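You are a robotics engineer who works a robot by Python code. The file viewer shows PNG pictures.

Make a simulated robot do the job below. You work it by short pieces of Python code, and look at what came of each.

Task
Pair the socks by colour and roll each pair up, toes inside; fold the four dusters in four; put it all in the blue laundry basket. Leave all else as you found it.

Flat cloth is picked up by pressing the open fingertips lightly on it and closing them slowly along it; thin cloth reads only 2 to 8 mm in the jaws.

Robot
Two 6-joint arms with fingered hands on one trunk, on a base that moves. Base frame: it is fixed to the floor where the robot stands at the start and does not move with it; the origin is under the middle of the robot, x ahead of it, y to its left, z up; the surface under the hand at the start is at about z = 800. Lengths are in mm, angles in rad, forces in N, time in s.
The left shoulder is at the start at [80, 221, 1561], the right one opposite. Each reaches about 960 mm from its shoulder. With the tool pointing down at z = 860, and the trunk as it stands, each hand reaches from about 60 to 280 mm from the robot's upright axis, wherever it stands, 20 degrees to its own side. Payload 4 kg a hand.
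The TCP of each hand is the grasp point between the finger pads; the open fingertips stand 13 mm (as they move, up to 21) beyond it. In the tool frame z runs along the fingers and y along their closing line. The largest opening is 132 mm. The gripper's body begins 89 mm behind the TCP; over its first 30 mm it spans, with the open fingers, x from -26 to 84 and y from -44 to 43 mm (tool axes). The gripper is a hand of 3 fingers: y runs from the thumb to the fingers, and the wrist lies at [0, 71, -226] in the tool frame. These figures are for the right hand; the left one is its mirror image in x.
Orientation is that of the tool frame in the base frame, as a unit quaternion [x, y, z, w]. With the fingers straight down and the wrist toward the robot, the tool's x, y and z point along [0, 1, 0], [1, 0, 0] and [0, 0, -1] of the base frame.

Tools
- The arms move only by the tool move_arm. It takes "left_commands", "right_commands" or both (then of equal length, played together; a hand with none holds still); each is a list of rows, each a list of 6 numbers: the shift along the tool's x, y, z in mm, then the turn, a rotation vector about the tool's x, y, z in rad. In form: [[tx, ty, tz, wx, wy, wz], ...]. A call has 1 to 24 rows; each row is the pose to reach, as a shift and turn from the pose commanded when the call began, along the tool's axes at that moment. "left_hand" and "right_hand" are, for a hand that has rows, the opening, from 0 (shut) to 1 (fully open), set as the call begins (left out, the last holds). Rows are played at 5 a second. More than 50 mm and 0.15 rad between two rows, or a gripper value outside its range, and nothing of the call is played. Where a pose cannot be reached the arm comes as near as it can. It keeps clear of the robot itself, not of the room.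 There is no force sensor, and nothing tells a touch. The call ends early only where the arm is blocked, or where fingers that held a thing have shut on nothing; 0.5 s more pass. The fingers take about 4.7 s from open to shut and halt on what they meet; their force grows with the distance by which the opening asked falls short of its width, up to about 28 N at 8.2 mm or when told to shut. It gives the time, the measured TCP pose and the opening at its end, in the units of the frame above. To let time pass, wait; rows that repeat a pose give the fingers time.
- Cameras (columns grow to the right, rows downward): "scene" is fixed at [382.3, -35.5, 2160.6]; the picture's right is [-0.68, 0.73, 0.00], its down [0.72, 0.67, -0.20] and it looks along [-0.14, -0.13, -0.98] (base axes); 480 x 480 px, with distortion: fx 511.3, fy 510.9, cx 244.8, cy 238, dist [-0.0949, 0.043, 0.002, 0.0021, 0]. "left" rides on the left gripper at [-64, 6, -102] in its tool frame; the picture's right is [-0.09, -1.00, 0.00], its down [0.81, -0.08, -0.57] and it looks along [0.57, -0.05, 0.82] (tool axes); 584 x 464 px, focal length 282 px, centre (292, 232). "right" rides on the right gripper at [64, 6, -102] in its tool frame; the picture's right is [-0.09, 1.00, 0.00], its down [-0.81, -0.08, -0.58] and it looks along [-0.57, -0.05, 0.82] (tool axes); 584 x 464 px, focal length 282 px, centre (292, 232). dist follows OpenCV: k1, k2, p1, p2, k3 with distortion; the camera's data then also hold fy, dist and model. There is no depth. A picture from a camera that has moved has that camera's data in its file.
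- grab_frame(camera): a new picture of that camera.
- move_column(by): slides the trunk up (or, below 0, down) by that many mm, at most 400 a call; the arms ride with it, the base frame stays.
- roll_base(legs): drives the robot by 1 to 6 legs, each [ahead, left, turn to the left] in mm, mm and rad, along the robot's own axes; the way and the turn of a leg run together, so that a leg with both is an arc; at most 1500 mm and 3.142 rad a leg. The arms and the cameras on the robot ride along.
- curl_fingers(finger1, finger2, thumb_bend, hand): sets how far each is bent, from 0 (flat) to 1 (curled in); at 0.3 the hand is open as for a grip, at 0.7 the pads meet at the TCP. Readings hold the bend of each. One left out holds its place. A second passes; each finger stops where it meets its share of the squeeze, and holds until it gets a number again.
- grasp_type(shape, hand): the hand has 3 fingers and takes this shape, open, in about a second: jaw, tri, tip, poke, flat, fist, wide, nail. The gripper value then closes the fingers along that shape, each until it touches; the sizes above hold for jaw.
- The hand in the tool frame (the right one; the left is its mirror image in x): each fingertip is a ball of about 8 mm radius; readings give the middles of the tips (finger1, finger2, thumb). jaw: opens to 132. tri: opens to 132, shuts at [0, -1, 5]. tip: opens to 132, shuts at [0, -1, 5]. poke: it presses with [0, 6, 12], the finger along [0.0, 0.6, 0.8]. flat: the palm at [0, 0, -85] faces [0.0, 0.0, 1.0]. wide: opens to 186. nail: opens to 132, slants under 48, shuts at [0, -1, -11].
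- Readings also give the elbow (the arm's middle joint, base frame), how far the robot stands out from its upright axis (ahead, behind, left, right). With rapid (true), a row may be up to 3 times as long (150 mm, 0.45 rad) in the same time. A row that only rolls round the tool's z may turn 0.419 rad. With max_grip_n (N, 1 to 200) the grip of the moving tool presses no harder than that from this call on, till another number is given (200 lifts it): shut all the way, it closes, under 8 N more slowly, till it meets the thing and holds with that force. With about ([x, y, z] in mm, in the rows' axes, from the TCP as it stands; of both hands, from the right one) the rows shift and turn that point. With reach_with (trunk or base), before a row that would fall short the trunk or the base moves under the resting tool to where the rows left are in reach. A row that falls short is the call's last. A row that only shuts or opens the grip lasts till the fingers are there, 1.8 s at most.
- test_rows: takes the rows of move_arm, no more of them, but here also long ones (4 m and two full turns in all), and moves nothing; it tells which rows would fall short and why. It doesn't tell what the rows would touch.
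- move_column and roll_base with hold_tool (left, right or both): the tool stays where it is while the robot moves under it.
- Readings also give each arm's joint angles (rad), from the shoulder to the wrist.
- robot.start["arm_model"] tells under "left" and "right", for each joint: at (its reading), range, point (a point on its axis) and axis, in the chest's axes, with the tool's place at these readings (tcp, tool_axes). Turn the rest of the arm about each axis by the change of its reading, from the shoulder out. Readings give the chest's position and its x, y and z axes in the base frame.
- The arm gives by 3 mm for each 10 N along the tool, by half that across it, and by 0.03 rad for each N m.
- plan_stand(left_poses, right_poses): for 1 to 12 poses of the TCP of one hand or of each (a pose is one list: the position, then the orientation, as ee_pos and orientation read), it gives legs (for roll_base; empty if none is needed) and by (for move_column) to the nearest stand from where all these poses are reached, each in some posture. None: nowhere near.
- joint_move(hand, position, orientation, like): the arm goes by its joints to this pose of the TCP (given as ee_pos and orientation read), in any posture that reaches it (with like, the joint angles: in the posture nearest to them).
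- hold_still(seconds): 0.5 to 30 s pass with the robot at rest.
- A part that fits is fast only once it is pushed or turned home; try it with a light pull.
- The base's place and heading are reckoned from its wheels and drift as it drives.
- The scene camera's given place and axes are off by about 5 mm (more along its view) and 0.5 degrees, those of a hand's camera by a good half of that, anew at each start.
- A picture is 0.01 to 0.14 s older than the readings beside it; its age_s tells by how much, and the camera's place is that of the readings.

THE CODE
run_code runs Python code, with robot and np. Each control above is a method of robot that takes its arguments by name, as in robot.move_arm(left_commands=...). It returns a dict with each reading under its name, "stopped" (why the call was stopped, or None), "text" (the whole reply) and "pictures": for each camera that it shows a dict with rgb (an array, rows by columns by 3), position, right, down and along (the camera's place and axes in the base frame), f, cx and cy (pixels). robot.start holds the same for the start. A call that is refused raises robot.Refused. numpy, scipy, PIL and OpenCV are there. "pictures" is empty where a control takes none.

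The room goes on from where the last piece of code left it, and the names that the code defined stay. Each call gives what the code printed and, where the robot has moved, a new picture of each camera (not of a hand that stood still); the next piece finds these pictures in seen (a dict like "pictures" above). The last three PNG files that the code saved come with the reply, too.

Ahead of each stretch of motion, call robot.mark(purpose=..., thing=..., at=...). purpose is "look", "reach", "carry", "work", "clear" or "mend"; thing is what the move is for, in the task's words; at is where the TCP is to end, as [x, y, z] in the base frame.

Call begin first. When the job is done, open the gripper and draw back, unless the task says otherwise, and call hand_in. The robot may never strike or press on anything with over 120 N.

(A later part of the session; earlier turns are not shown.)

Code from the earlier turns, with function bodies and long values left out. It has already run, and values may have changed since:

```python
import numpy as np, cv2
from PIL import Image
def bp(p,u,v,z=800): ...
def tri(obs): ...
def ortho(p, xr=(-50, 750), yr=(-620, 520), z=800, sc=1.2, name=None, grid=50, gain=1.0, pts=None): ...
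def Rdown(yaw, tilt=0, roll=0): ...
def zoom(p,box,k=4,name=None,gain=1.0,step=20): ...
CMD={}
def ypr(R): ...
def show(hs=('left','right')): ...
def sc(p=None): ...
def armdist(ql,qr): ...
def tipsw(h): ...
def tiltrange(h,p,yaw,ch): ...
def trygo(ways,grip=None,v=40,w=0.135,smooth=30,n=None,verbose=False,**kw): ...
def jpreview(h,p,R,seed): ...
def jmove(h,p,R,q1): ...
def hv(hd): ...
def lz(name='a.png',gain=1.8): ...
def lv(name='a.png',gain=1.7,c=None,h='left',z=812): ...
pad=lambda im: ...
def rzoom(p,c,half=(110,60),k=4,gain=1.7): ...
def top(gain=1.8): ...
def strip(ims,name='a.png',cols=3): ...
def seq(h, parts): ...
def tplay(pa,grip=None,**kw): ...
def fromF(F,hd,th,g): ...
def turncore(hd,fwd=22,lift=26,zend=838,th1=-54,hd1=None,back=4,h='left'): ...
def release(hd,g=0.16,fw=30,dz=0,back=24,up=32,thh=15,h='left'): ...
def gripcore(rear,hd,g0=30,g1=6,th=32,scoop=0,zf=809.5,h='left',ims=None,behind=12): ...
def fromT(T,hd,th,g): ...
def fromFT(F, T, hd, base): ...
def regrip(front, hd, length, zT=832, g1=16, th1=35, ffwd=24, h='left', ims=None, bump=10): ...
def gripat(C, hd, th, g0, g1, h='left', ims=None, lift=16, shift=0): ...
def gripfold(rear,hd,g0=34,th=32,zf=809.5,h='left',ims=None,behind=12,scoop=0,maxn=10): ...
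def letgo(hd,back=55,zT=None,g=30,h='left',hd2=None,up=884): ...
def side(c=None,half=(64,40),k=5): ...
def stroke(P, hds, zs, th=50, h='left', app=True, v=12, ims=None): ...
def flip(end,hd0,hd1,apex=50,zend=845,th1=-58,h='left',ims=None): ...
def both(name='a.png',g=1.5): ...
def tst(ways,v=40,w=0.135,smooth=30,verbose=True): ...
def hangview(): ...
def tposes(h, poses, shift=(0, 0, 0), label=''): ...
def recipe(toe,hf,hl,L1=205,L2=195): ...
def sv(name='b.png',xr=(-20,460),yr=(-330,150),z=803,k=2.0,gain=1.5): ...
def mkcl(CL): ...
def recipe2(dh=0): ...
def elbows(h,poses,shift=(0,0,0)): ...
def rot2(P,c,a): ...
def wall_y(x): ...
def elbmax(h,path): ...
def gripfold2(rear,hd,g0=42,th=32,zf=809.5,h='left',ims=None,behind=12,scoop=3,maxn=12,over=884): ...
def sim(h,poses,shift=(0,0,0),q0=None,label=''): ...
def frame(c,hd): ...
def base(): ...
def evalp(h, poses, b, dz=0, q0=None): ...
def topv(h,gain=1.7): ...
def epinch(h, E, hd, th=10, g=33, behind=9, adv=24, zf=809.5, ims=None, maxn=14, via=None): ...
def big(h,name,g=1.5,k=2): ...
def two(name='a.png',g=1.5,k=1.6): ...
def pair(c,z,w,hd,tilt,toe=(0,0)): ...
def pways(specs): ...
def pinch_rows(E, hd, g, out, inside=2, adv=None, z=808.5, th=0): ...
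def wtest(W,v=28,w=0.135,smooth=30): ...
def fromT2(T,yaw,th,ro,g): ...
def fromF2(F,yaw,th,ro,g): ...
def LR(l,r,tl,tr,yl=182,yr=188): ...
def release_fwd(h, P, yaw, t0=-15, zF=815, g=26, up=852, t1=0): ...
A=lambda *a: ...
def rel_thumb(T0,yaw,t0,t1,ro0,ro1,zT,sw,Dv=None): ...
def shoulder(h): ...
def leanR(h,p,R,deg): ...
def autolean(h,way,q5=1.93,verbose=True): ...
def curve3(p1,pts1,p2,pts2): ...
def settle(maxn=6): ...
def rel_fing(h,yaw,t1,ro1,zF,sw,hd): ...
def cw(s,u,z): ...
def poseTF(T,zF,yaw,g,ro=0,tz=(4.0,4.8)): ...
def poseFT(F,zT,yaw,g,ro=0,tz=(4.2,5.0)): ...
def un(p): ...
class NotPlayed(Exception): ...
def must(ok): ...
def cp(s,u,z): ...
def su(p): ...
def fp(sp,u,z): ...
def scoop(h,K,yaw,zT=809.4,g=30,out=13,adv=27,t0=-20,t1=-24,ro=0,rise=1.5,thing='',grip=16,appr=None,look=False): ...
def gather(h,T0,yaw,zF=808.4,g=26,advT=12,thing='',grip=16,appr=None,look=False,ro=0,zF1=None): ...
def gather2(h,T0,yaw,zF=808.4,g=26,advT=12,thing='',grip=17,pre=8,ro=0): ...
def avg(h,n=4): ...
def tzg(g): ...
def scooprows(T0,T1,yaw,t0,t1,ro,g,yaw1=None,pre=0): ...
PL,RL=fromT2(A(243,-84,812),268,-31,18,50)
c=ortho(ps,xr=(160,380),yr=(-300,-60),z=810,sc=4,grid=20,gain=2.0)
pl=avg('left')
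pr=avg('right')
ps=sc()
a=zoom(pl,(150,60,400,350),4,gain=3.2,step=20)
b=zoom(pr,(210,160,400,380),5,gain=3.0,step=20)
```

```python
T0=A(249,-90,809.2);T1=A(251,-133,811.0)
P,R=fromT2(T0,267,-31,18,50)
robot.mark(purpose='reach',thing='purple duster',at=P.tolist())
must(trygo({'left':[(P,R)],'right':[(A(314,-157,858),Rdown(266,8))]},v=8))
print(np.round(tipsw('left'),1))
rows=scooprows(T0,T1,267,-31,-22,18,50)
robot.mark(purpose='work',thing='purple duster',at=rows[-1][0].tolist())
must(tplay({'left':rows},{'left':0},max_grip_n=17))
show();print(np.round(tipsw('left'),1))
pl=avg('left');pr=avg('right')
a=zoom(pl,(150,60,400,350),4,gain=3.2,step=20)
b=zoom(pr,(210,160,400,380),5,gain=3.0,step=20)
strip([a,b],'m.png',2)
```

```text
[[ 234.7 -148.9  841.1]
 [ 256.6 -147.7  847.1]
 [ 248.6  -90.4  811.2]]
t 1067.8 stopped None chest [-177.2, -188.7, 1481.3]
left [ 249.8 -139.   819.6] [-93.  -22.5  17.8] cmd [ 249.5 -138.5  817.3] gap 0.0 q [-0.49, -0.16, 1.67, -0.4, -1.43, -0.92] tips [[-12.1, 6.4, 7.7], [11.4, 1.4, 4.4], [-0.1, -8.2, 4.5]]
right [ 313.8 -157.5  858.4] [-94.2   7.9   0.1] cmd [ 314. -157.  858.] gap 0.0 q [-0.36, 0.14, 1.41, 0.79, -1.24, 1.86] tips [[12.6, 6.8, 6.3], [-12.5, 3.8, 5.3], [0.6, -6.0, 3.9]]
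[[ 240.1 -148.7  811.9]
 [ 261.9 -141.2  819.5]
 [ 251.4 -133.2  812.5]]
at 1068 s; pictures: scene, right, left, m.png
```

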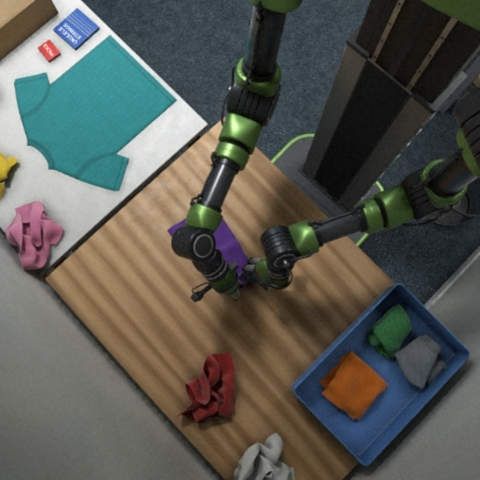

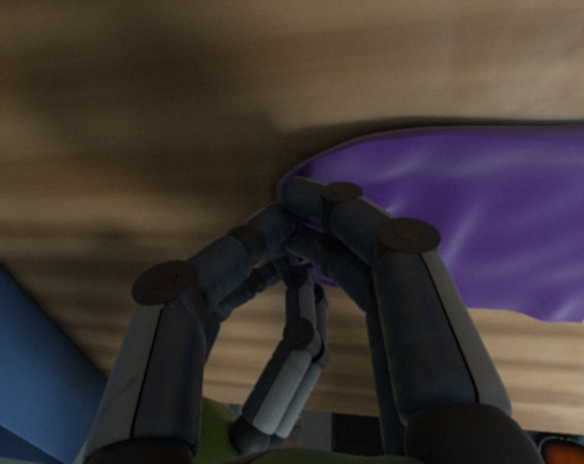

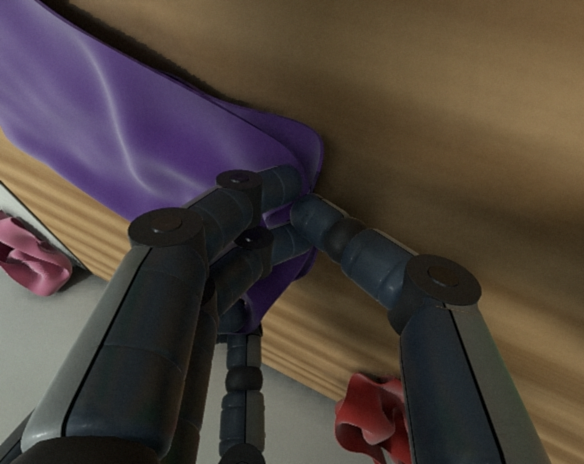

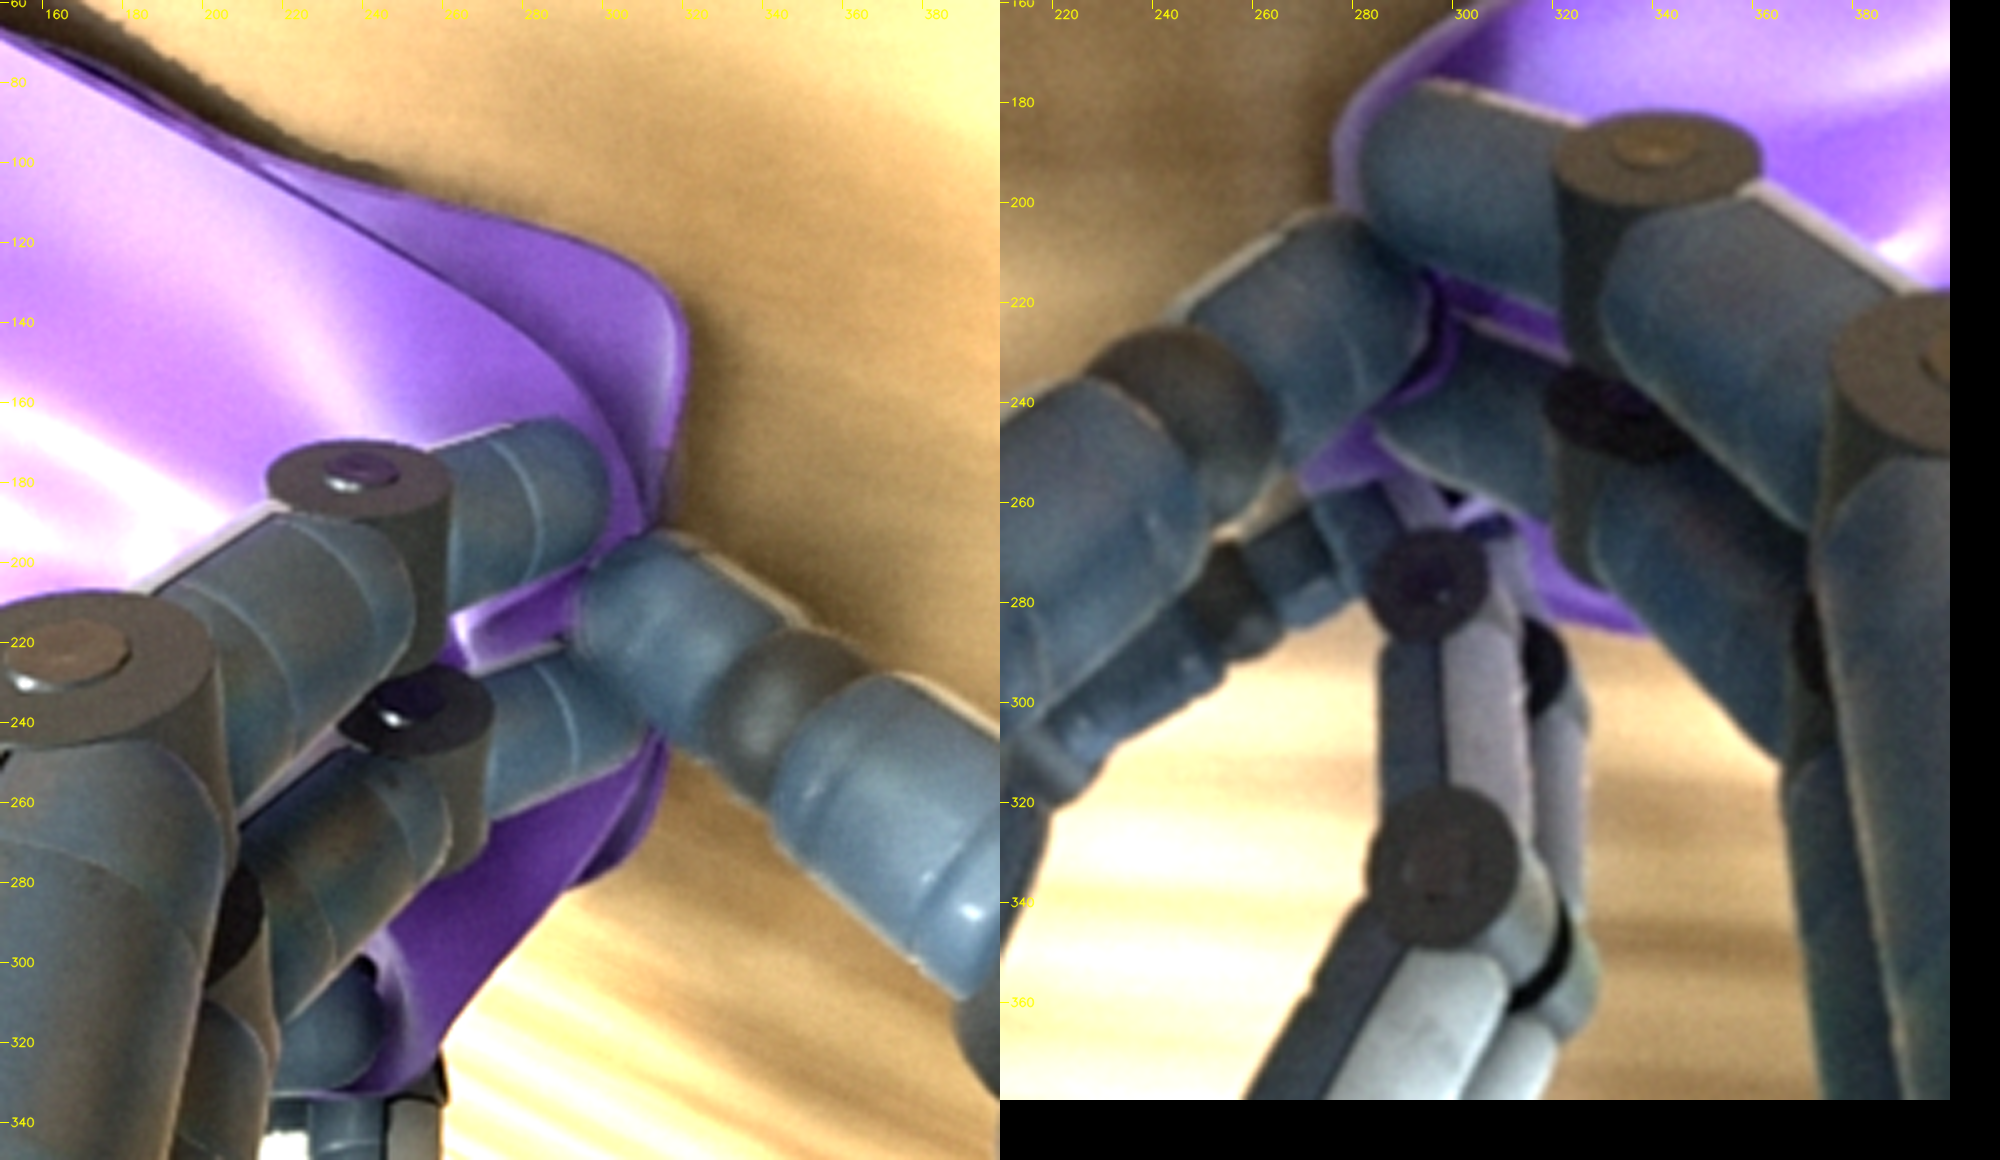

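```python
p0,R0=CMD['left']
robot.mark(purpose='work',thing='purple duster',at=[238,-143,856])
must(trygo({'left':[(p0+A(-3,0,16),R0),(A(238,-143,856),R0)]},v=11,smooth=8))
show(('left',));print(np.round(tipsw('left'),1))
pl=avg('left');pr=avg('right')
a=zoom(pl,(150,60,400,350),4,gain=3.2,step=20)
b=zoom(pr,(210,160,400,380),5,gain=3.0,step=20)
strip([a,b],'n.png',2)
```

```text
t 1069.5 stopped None chest [-176.9, -188.6, 1481.2]
left [ 238.  -142.8  856. ] [-92.9 -22.6  17.8] cmd [ 238. -143.  856.] gap 0.0 q [-0.52, -0.2, 1.81, -0.4, -1.54, -0.93] tips [[-12.1, 6.4, 7.7], [12.1, -0.1, 2.9], [-0.6, -3.7, 3.3]]
[[ 228.3 -152.5  848.3]
 [ 250.4 -143.   856.8]
 [ 238.5 -140.7  851.5]]
at 1070 s; pictures: scene, left, n.png
```

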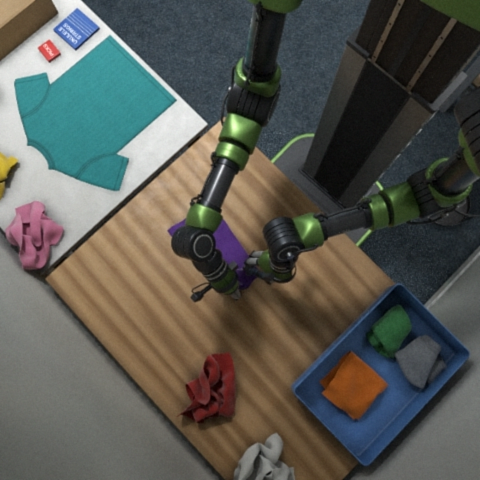

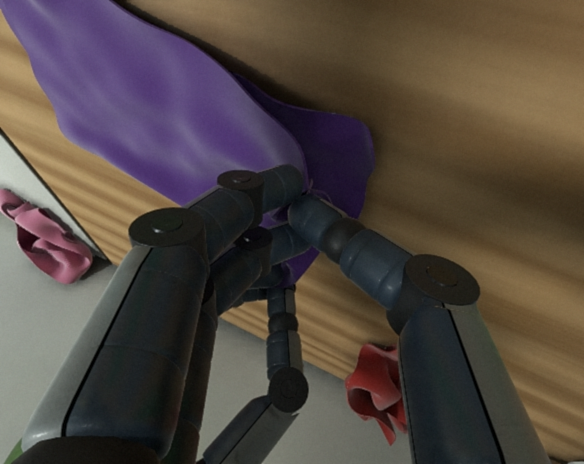

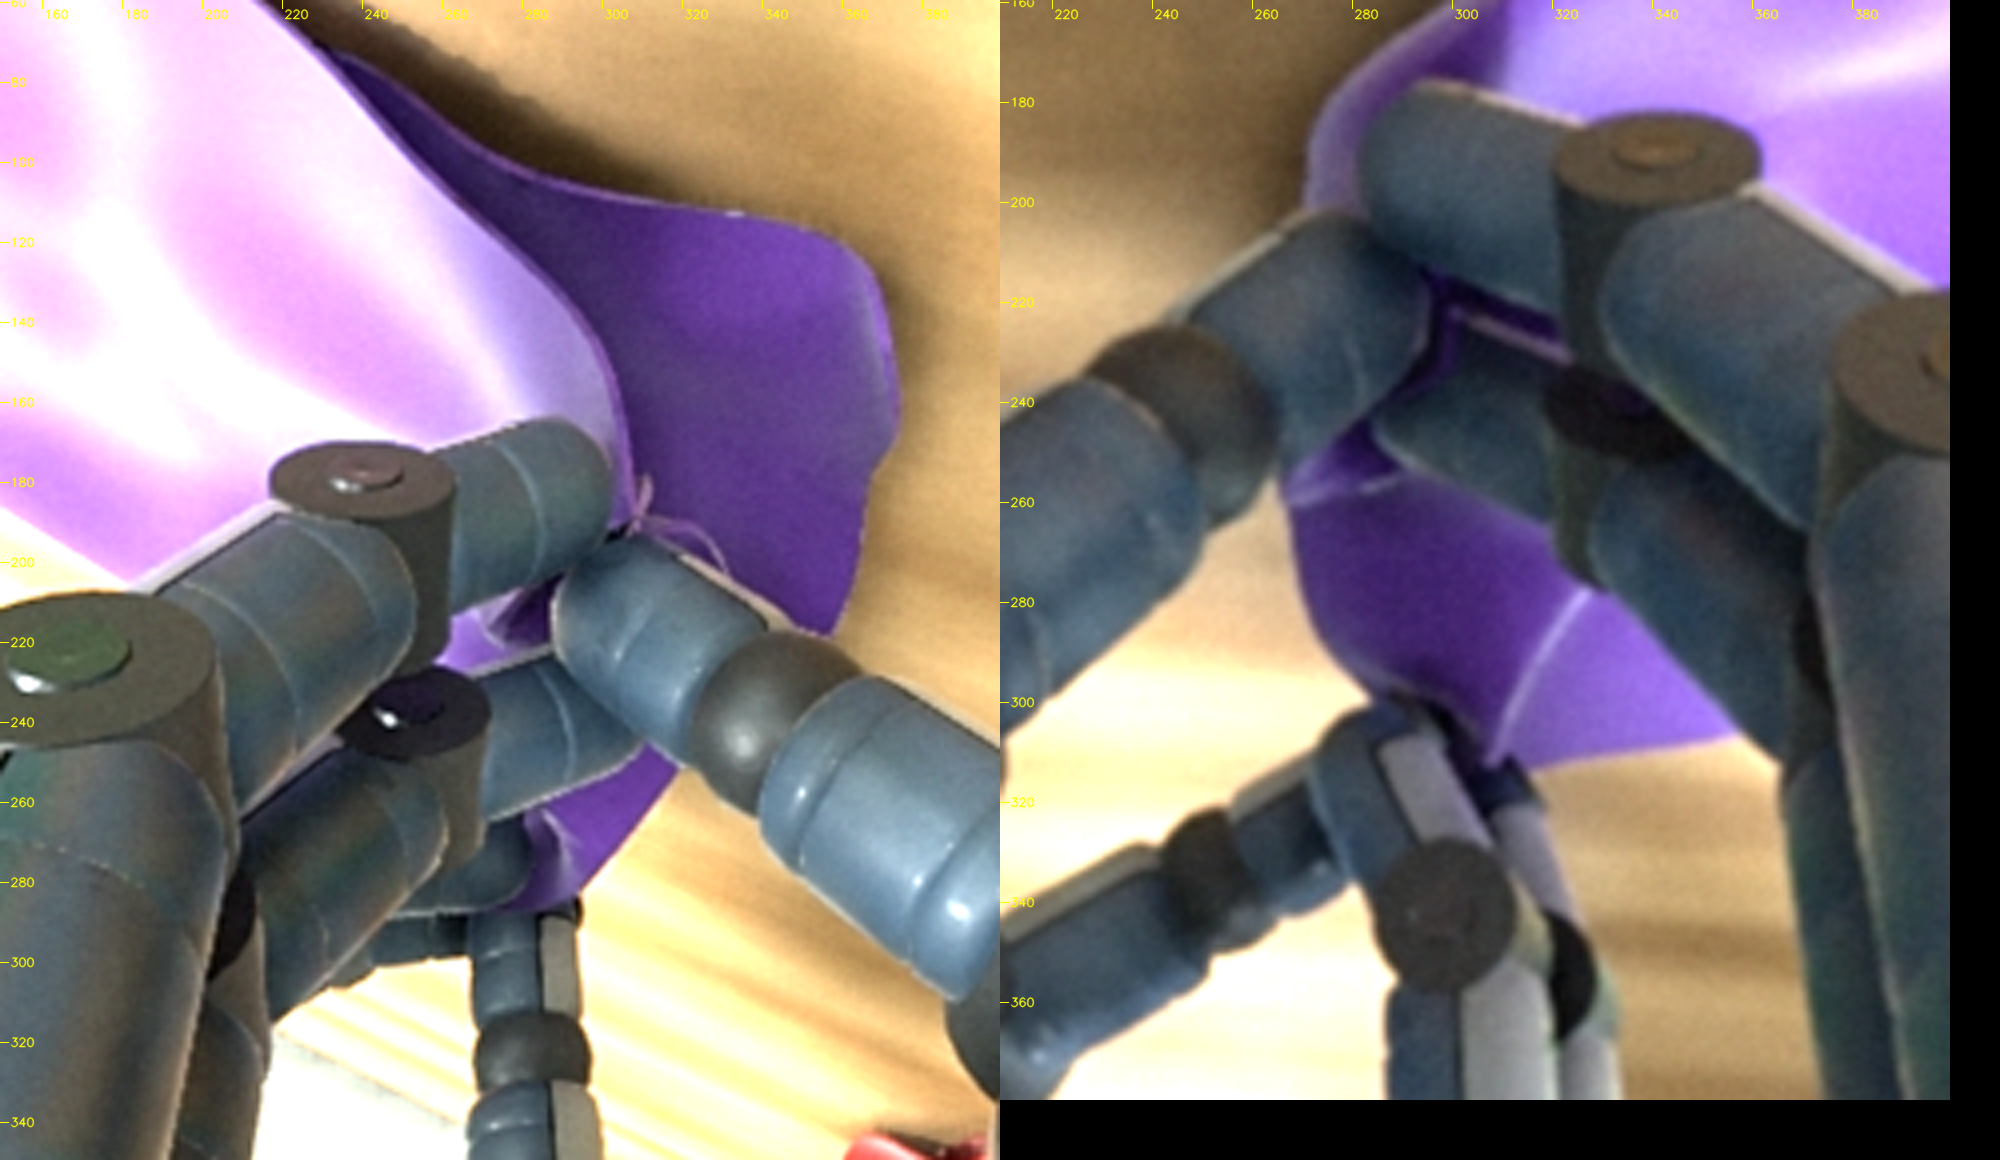

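```python
for uv in [(364,124),(374,160),(365,182),(358,217),(300,108)]: print(uv,np.round(bp(pl,*uv,803),1),np.round(bp(pl,*uv,810),1))
sv('b.png',xr=(140,380),yr=(-420,-60),k=3,gain=1.9)
WL=[(A(230,-141,842),Rdown(267,-18,12)),(A(222,-139,823),Rdown(267,-12,6))]
WR=[(A(316,-153,846),Rdown(266,9,-10)),(A(317,-147,832),Rdown(266,10,-18))]
print(wtest({'left':WL,'right':WR},v=12))
```

```text
(364, 124) [ 218.1 -129.9  803. ] [ 214.1 -129.1  810. ]
(374, 160) [ 235.5 -120.3  803. ] [ 230.6 -119.9  810. ]
(365, 182) [ 250.8 -121.2  803. ] [ 245.1 -120.8  810. ]
(358, 217) [ 279.1 -118.6  803. ] [ 271.8 -118.3  810. ]
(300, 108) [ 218.6 -163.   803. ] [ 214.6 -160.3  810. ]
left n 5 err 0.1@4 margin 0.29 dq 0.05 step 9 0.070 zmin 823 wrist xmax 197 ymax -129 zmin 1057 qend [-0.57, -0.07, 1.61, -0.47, -1.71, -1.03]
right n 5 err 0.0@3 margin 0.64 dq 0.13 step 7 0.084 zmin 832 wrist xmax 379 ymax -258 zmin 1031 qend [-0.31, 0.4, 0.92, 0.95, -1.37, 1.81]
    ['every row is in reach'] (300, array([-121.,   46., 1105.]))
True
at 1070 s; pictures: scene, b.png
```

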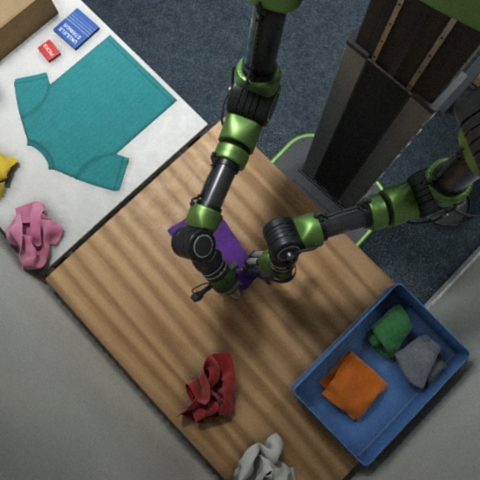

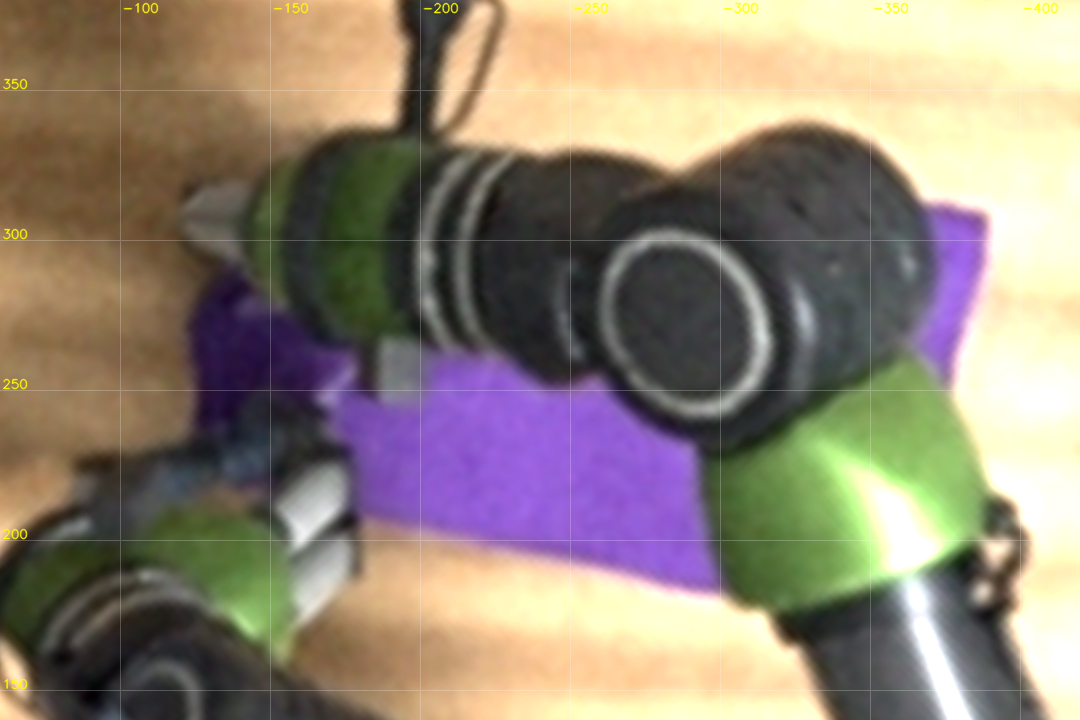

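```python
WL=[(A(230,-143,842),Rdown(267,-18,12)),(A(223,-143,823),Rdown(267,-12,5))]
WR=[(A(316,-155,846),Rdown(266,9,-10)),(A(317,-151,834),Rdown(266,10,-18))]
robot.mark(purpose='mend',thing='purple duster',at=WL[-1][0].tolist())
must(trygo({'left':WL,'right':WR},v=12))
P,R=CMD['left'];F0=P+R@A(0,5,5)
rows=[fromF2(A(F0[0],F0[1],z),267,t,ro,g) for z,t,ro,g in [(817,-12,4,2),(816,-10,3,7),(816,-8,2,13),(817,-6,1,18),(819,-4,0,24),(822,-3,0,30),(826,-3,0,32)]]
rows+=[fromF2(A(F0[0]+8,F0[1]-3,830),267,-4,0,32),fromF2(A(F0[0]+16,F0[1]-5,830),267,-4,0,32)]
must(tplay({'left':rows},{'left':32/132}))
show();print(np.round(tipsw('left'),1))
lv('a.png',2.6,z=808);
```

```text
t 1073.2 stopped None chest [-175.8, -189.0, 1481.2]
left [ 239.7 -129.9  833.3] [-93.   -4.6  -0.1] cmd [ 240.4 -129.7  833.3] gap 33.0 q [-0.56, 0.04, 1.51, -0.55, -1.85, -1.13] tips [[-11.8, 23.6, 4.8], [11.5, 23.6, 4.5], [0.1, -24.8, 4.0]]
right [ 317.  -151.7  834.6] [-94.2  10.3 -18.1] cmd [ 317. -151.  834.] gap 0.0 q [-0.3, 0.38, 0.98, 0.94, -1.38, 1.82] tips [[11.6, 5.0, 6.1], [-11.6, 3.1, 5.2], [0.6, -6.0, 3.9]]
[[ 226.7 -153.2  830.4]
 [ 249.9 -154.4  830.7]
 [ 241.1 -105.5  827.3]]
at 1073 s; pictures: scene, right, left, a.png
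```

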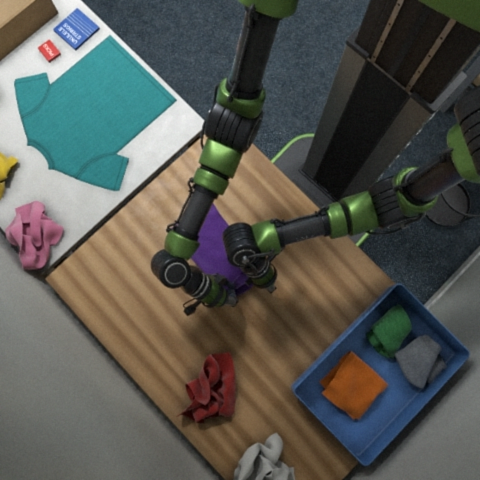

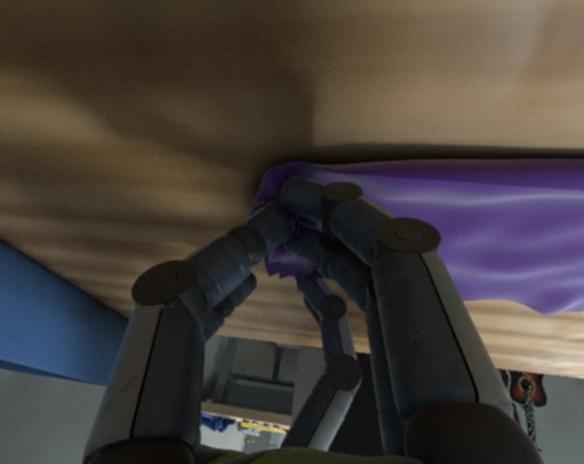

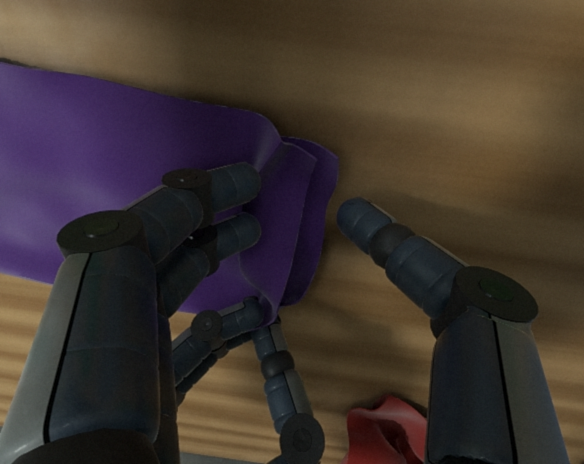

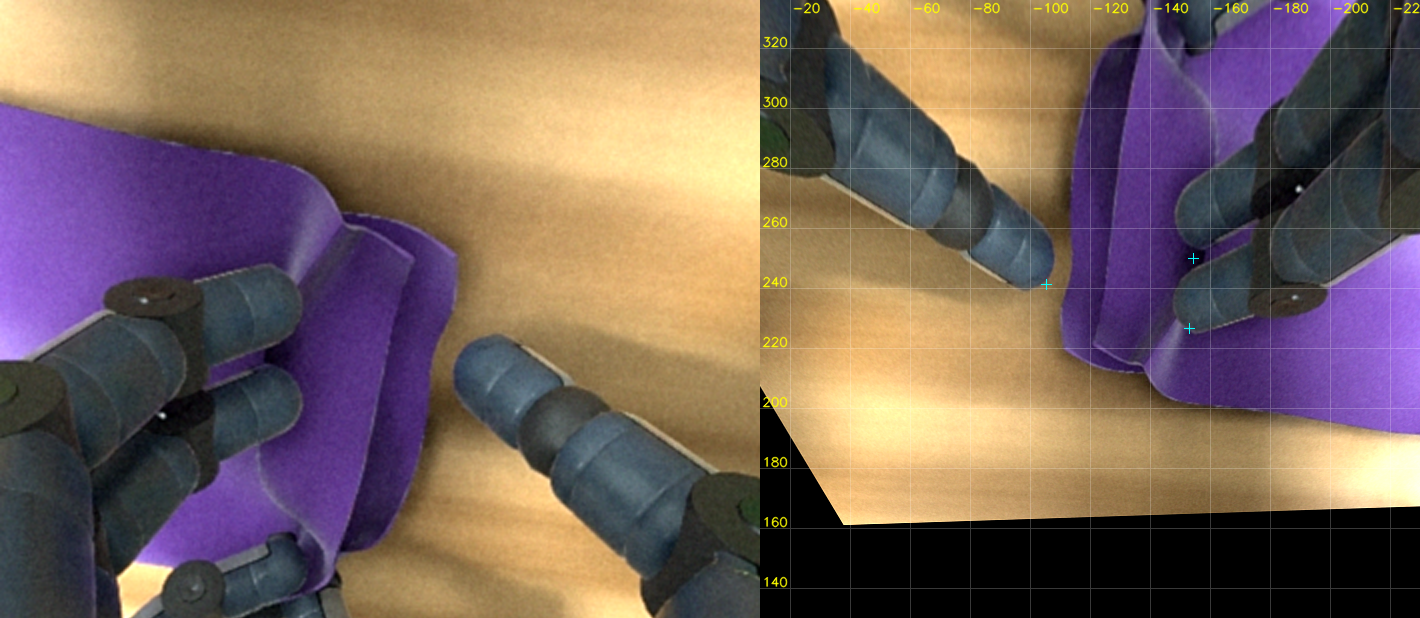

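```python
F=A(239,-147,812.3);g=33
P,R=poseFT(F,808.7,267,g,0,(4.0,4.7))
print(P,ypr(R))
robot.mark(purpose='reach',thing='purple duster',at=P.tolist())
must(trygo({'left':[(P+A(0,0,9),R),(P,R)]},v=8,smooth=5))
print(np.round(tipsw('left'),1));i0=topv('left',2.6)
n=6;rows=[]
for i in range(n+2):
    gg=max(-1,g-5.6*(i+1));k=min(1,(i+1)/n)
    Fi=F+A(0,1.5*k,1.5*k*k);rows.append(poseFT(Fi,808.7+1.2*k**3,267,gg,0,(4.2,5.0)))
robot.mark(purpose='work',thing='purple duster',at=rows[-1][0].tolist())
must(tplay({'left':rows},{'left':0},max_grip_n=18))
show(('left',));print(np.round(tipsw('left'),1))
strip([i0,topv('left',2.6),topv('right',2.6)],'a.png',3)
```

```text
[ 240.29863463 -122.22057509  814.87558714] [-93.   -4.9  -0. ]
[[ 227.1 -146.4  814. ]
 [ 250.3 -147.6  814.2]
 [ 241.5  -98.8  810.2]]
t 1076.7 stopped None chest [-176.2, -188.8, 1481.2]
left [ 239.7 -137.2  817. ] [-92.9 -17.7  -0.1] cmd [ 239.5 -136.9  816.4] gap 0.0 q [-0.46, -0.01, 1.54, -0.36, -1.68, -1.17] tips [[-11.7, 2.2, 6.2], [12.0, 0.4, 5.5], [0.1, -7.9, 4.2]]
[[ 227.8 -140.6  811.8]
 [ 251.6 -139.9  811.9]
 [ 240.1 -131.   810.6]]
at 1077 s; pictures: scene, left, a.png
```

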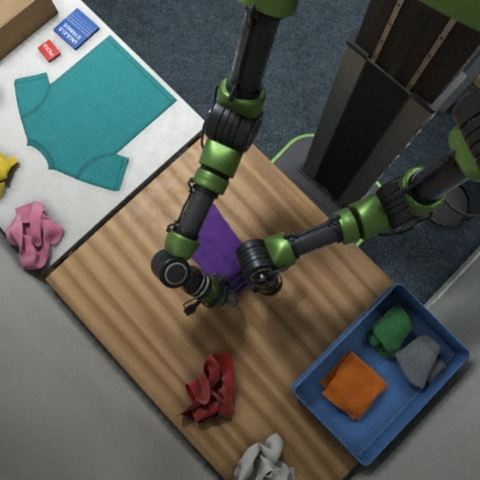

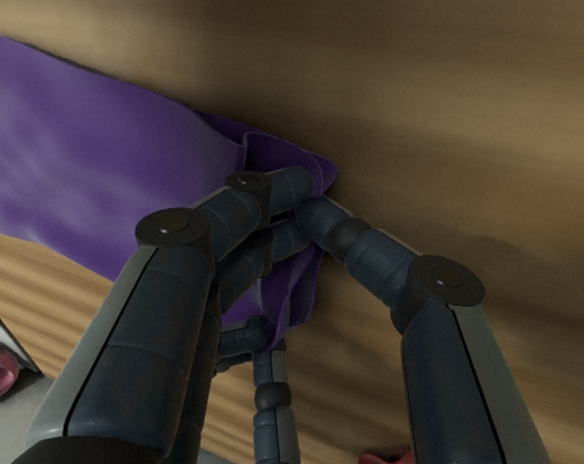

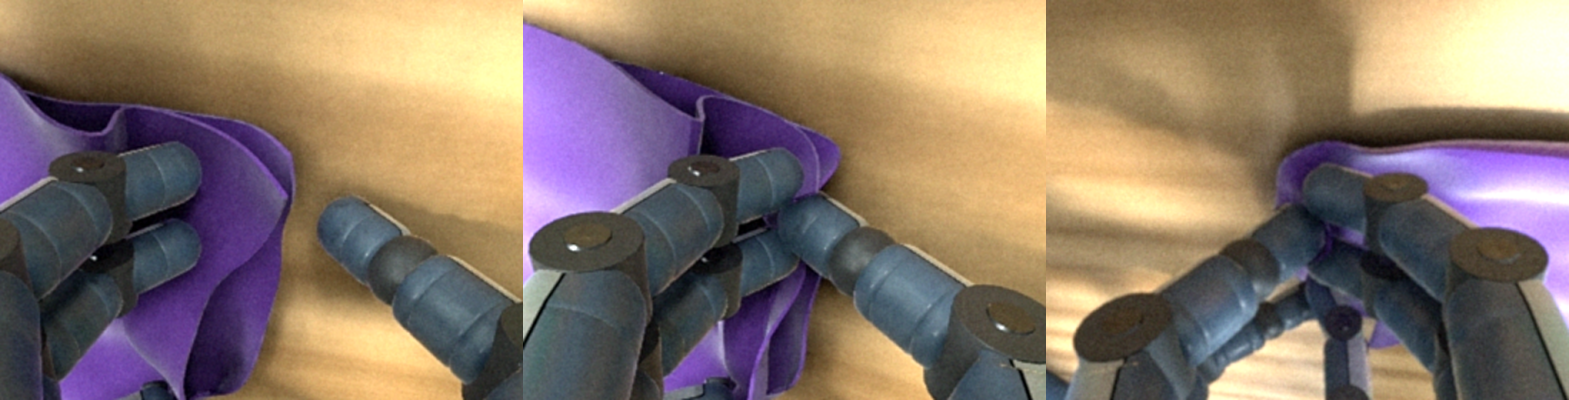

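```python
i0=zoom(avg('left'),(190,90,400,350),4,gain=3.2,step=20)
p0,R0=CMD['left']
robot.mark(purpose='work',thing='purple duster',at=[238,-141,844])
must(trygo({'left':[(p0+A(-0.5,-1,12),Rdown(267,-18,3)),(A(238,-141,844),Rdown(267,-19,8))]},v=10,smooth=8))
show(('left',));print(np.round(tipsw('left'),1))
a=zoom(avg('left'),(190,90,400,350),4,gain=3.2,step=20)
strip([i0,a],'o.png',2)
```

```text
t 1078.3 stopped None chest [-176.6, -188.6, 1481.2]
left [ 237.7 -140.9  843.8] [-93.  -19.5   7.8] cmd [ 238. -141.  844.] gap 0.0 q [-0.49, -0.1, 1.7, -0.38, -1.66, -1.08] tips [[-11.7, 2.2, 6.2], [11.7, 0.3, 4.8], [0.3, -7.3, 4.1]]
[[ 226.7 -145.   837.2]
 [ 249.9 -142.9  840.9]
 [ 238.8 -135.4  837.6]]
at 1078 s; pictures: scene, left, o.png
```

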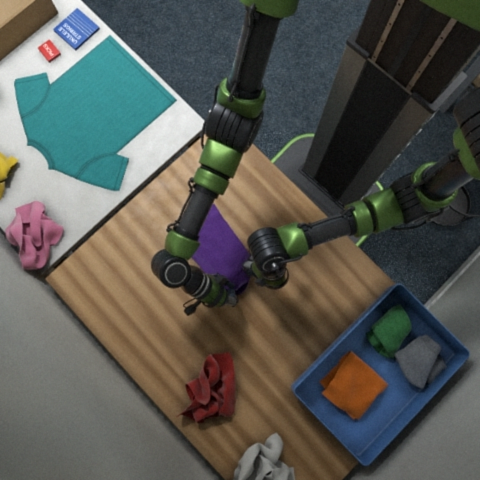

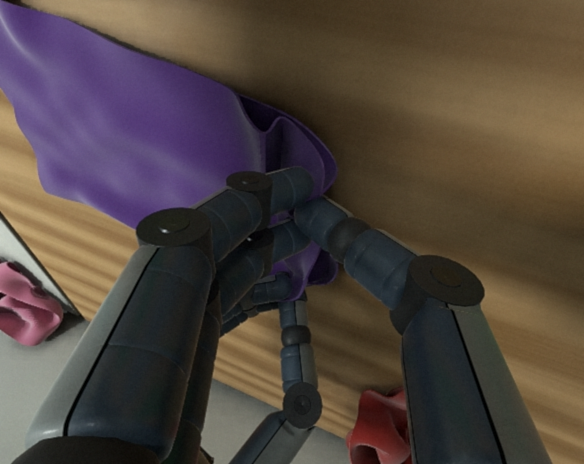

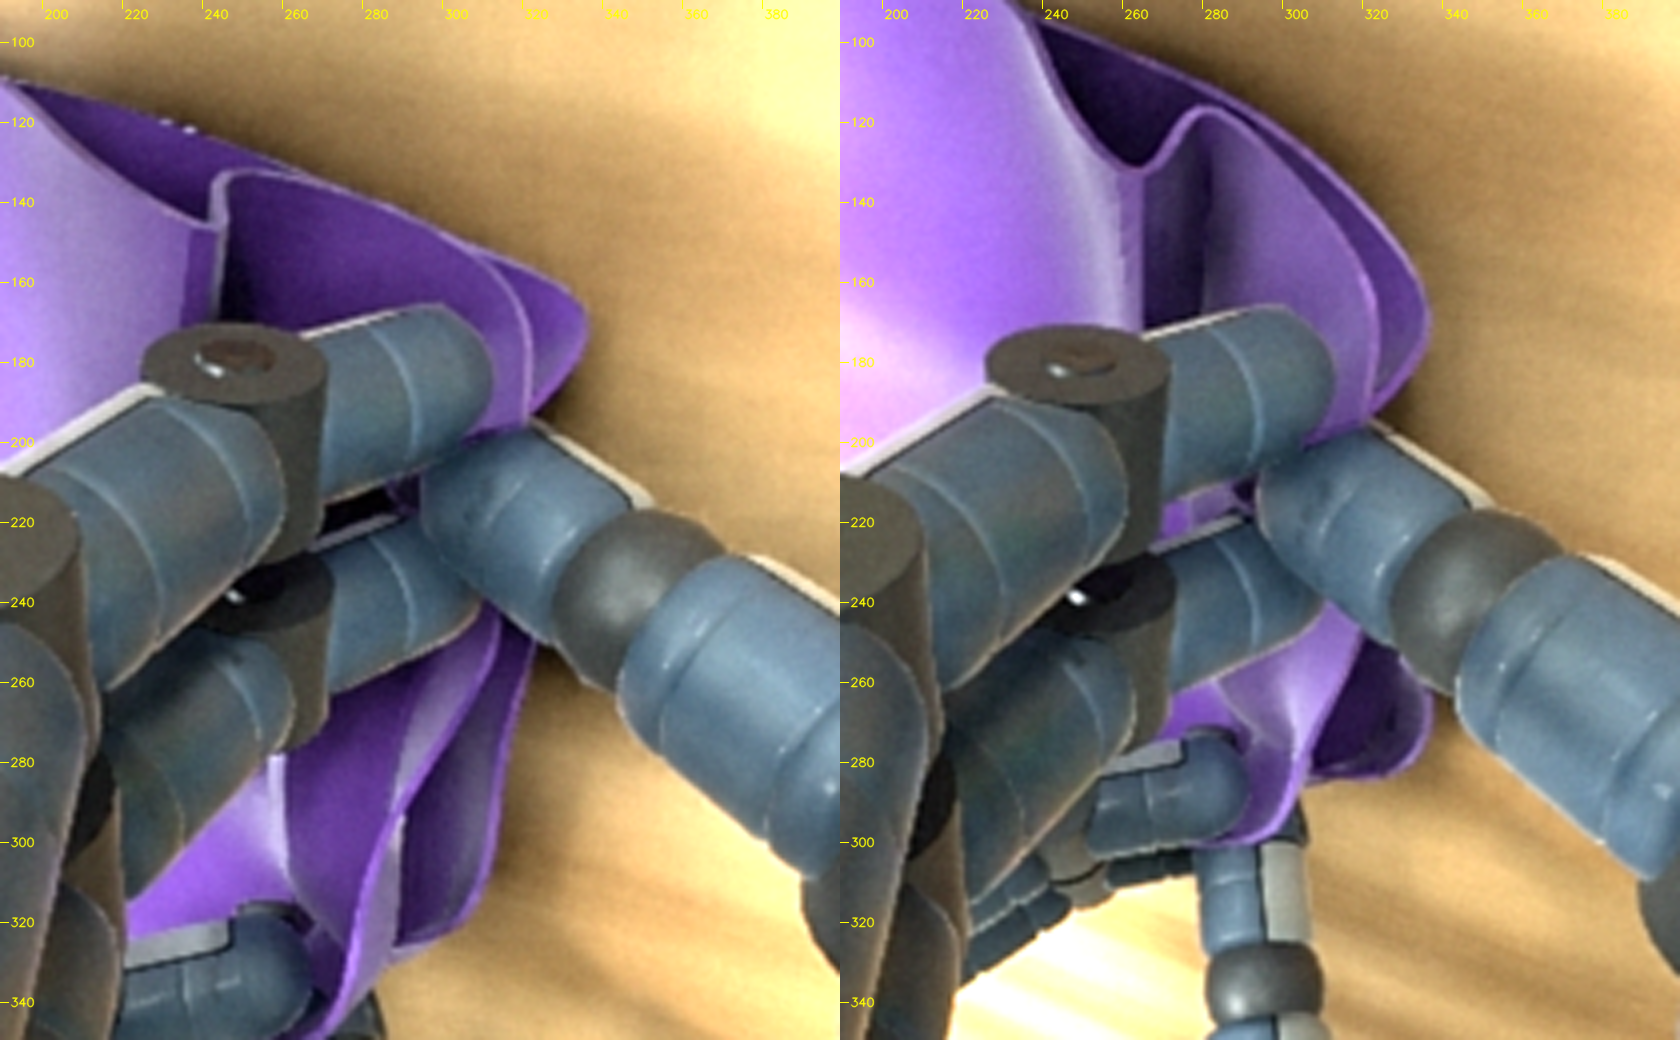

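```python
ax=hv(266)
def fp(h,s,z):  # s: distance to the right edge along the strip
    E={'left':A(222,-375,0),'right':A(301,-383,0)}[h];return E-ax*s+A(0,0,z)
print(fp('left',235,844),fp('right',232,834))
SZ=[(205,876),(168,905),(130,912),(92,884),(62,856)]
WL=[(fp('left',s,z),Rdown(y,t,r)) for (s,z),(y,t,r) in zip(SZ,[(267,-19,11),(266,-18,14),(265,-17,16),(264,-16,17),(263,-15,17)])]
WR=[(fp('right',s,z+2),Rdown(y,t,r)) for (s,z),(y,t,r) in zip(SZ,[(266,11,-14),(266,12,-10),(266,14,-8),(266,16,-6),(266,18,-6)])]
print(wtest({'left':WL,'right':WR},v=20))
print(wtest({'left':WL+[(fp('left',22,826),Rdown(262,-12,17))],'right':WR+[(fp('right',22,828),Rdown(266,20,-6))]},v=20))
```

```text
[ 238.39277133 -140.57244819  844.        ] [ 317.18350191 -151.56514034  834.        ]
left n 13 err 0.3@0 margin 0.16 dq 0.07 step 18 0.021 zmin 852 wrist xmax 203 ymax -141 zmin 1083 qend [-0.93, 0.15, 1.43, -0.49, -1.74, -0.66]
right n 13 err 0.2@0 margin 0.36 dq 0.11 step 18 0.028 zmin 843 wrist xmax 375 ymax -269 zmin 1043 qend [0.11, 0.13, 1.36, 1.01, -1.65, 1.54]
    ['every row is in reach'] (315, array([ -94.,   31., 1104.]))
True
left n 15 err 0.3@14 margin 0.16 dq 0.10 step 19 0.023 zmin 826 wrist xmax 203 ymax -141 zmin 1052 qend [-1.0, 0.28, 1.17, -0.5, -1.68, -0.57]
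right n 15 err 0.3@0 margin 0.32 dq 0.12 step 19 0.030 zmin 828 wrist xmax 375 ymax -269 zmin 1015 qend [0.22, 0.17, 1.2, 1.01, -1.69, 1.39]
    ['every row is in reach'] (315, array([ -94.,   31., 1104.]))
True
at 1078 s; pictures: scene
```

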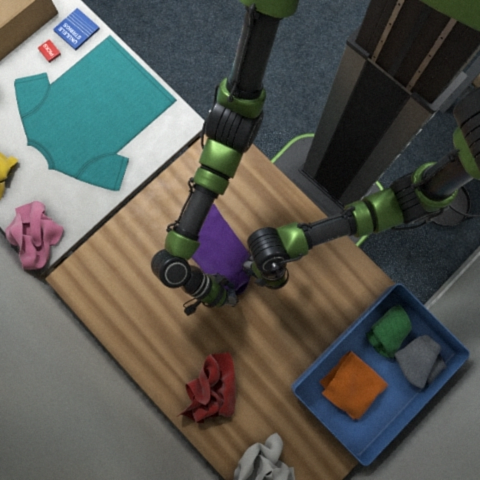

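```python
robot.mark(purpose='work',thing='purple duster',at=WL[-1][0].tolist())
must(trygo({'left':WL,'right':WR},v=20))
show()
two('g.png',2.2,1.5)
sv('b.png',xr=(140,380),yr=(-440,-80),k=3,gain=1.9)
```

```text
t 1082.2 stopped None chest [-176.6, -190.0, 1481.2]
left [ 225.8 -313.4  858.1] [-97.  -15.9  16.8] cmd [ 226.3 -313.2  856. ] gap 0.0 q [-0.93, 0.13, 1.47, -0.48, -1.74, -0.67] tips [[-11.7, 2.2, 6.2], [12.3, -1.5, 4.6], [-0.3, -4.9, 2.2]]
right [ 304.7 -322.1  858.2] [-94.   17.9  -6.1] cmd [ 305.3 -321.2  858. ] gap 0.0 q [0.11, 0.12, 1.38, 1.0, -1.65, 1.55] tips [[11.6, 5.0, 6.1], [-11.6, 3.1, 5.2], [0.6, -6.0, 3.9]]
at 1082 s; pictures: scene, right, left, g.png, b.png
```

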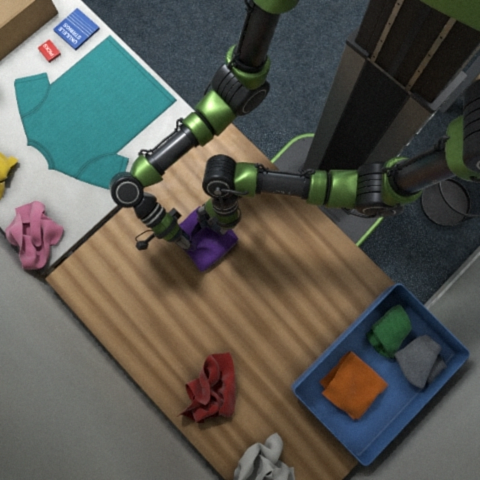

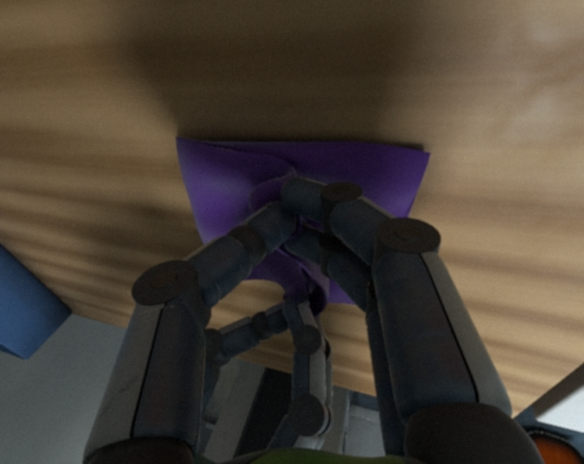

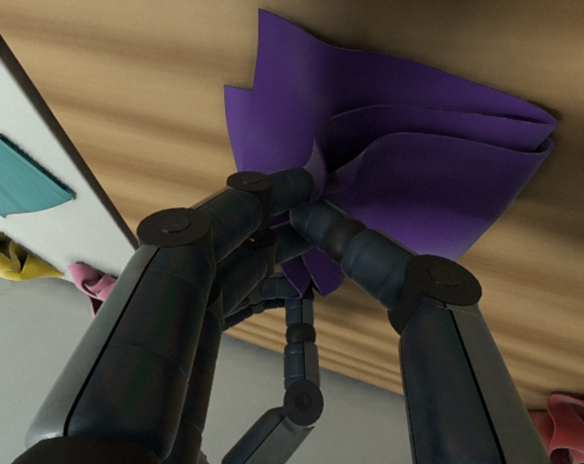

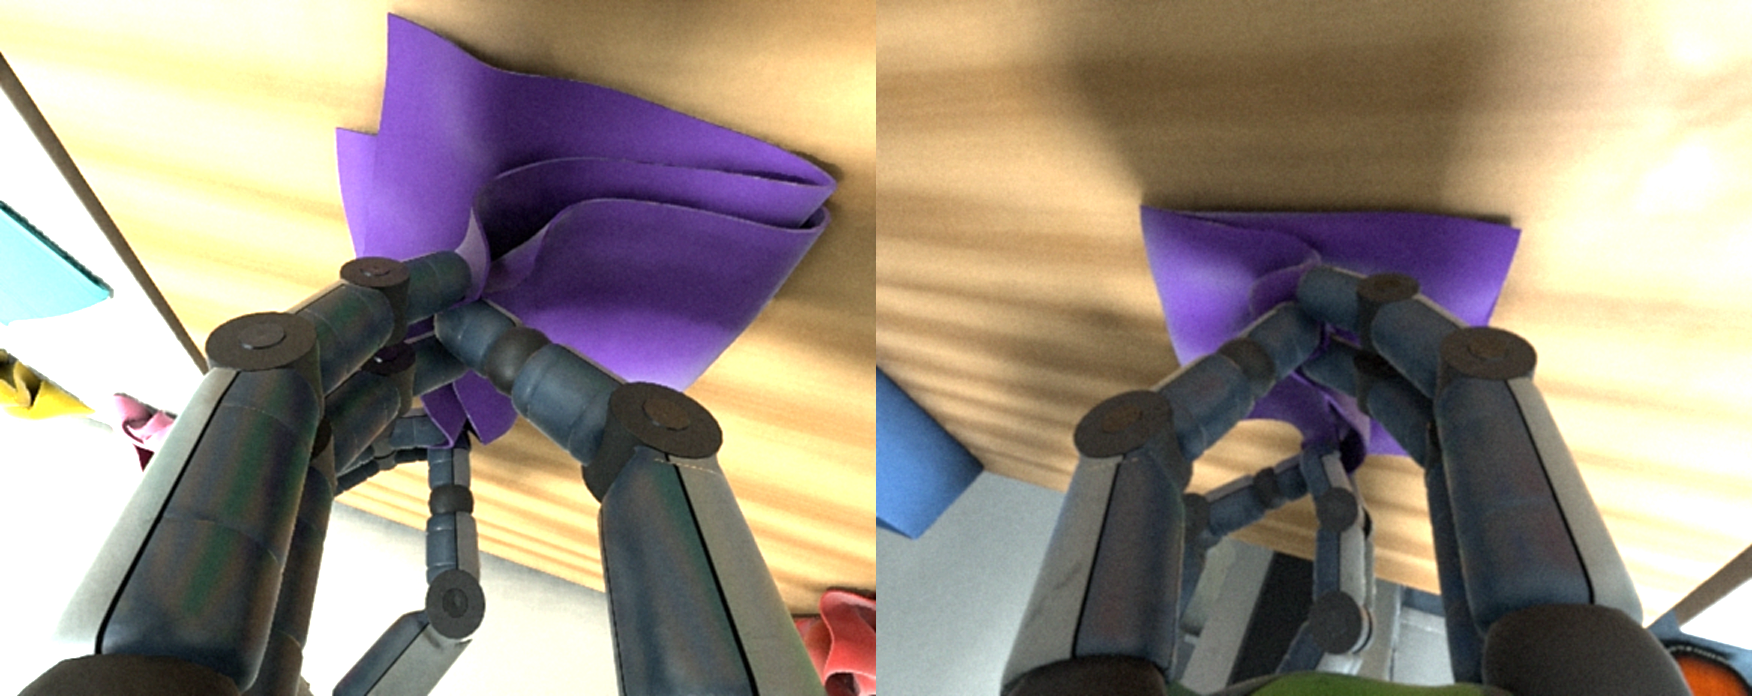

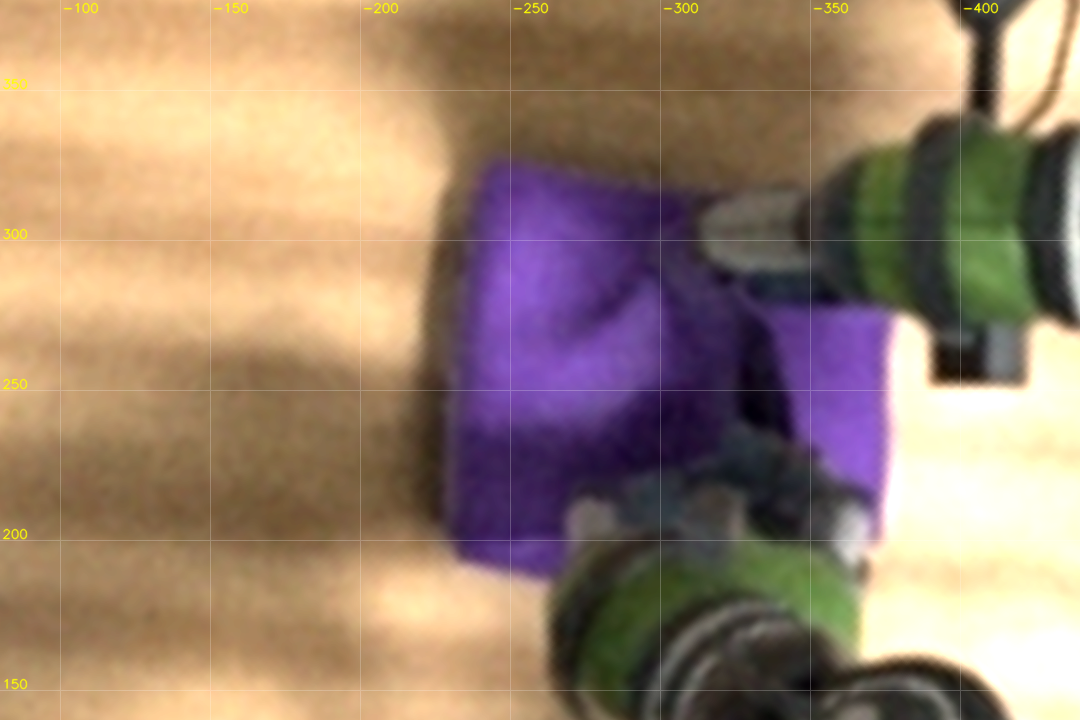

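```python
WL=[(fp('left',40,840),Rdown(262,-13,17)),(fp('left',20,828),Rdown(262,-11,17))]
WR=[(fp('right',40,842),Rdown(266,19,-6)),(fp('right',19,830),Rdown(266,20,-6))]
robot.mark(purpose='work',thing='purple duster',at=WL[-1][0].tolist())
must(trygo({'left':WL,'right':WR},v=11))
show()
two('g.png',2.2,1.5)
sv('b.png',xr=(140,380),yr=(-440,-80),k=3,gain=1.9)
```

```text
t 1084.0 stopped None chest [-176.7, -190.2, 1481.3]
left [ 222.7 -355.5  830.1] [-98.1 -11.7  17.1] cmd [ 223.4 -355.   828. ] gap 0.0 q [-1.01, 0.27, 1.19, -0.51, -1.7, -0.57] tips [[-11.7, 2.2, 6.2], [12.3, -1.5, 4.6], [-0.3, -4.9, 2.2]]
right [ 302.  -364.8  830.9] [-94.1  19.9  -6.1] cmd [ 302.3 -364.   830. ] gap 0.0 q [0.22, 0.16, 1.24, 1.01, -1.7, 1.4] tips [[11.6, 5.0, 6.1], [-11.6, 3.1, 5.2], [0.6, -6.0, 3.9]]
at 1084 s; pictures: scene, right, left, g.png, b.png
```

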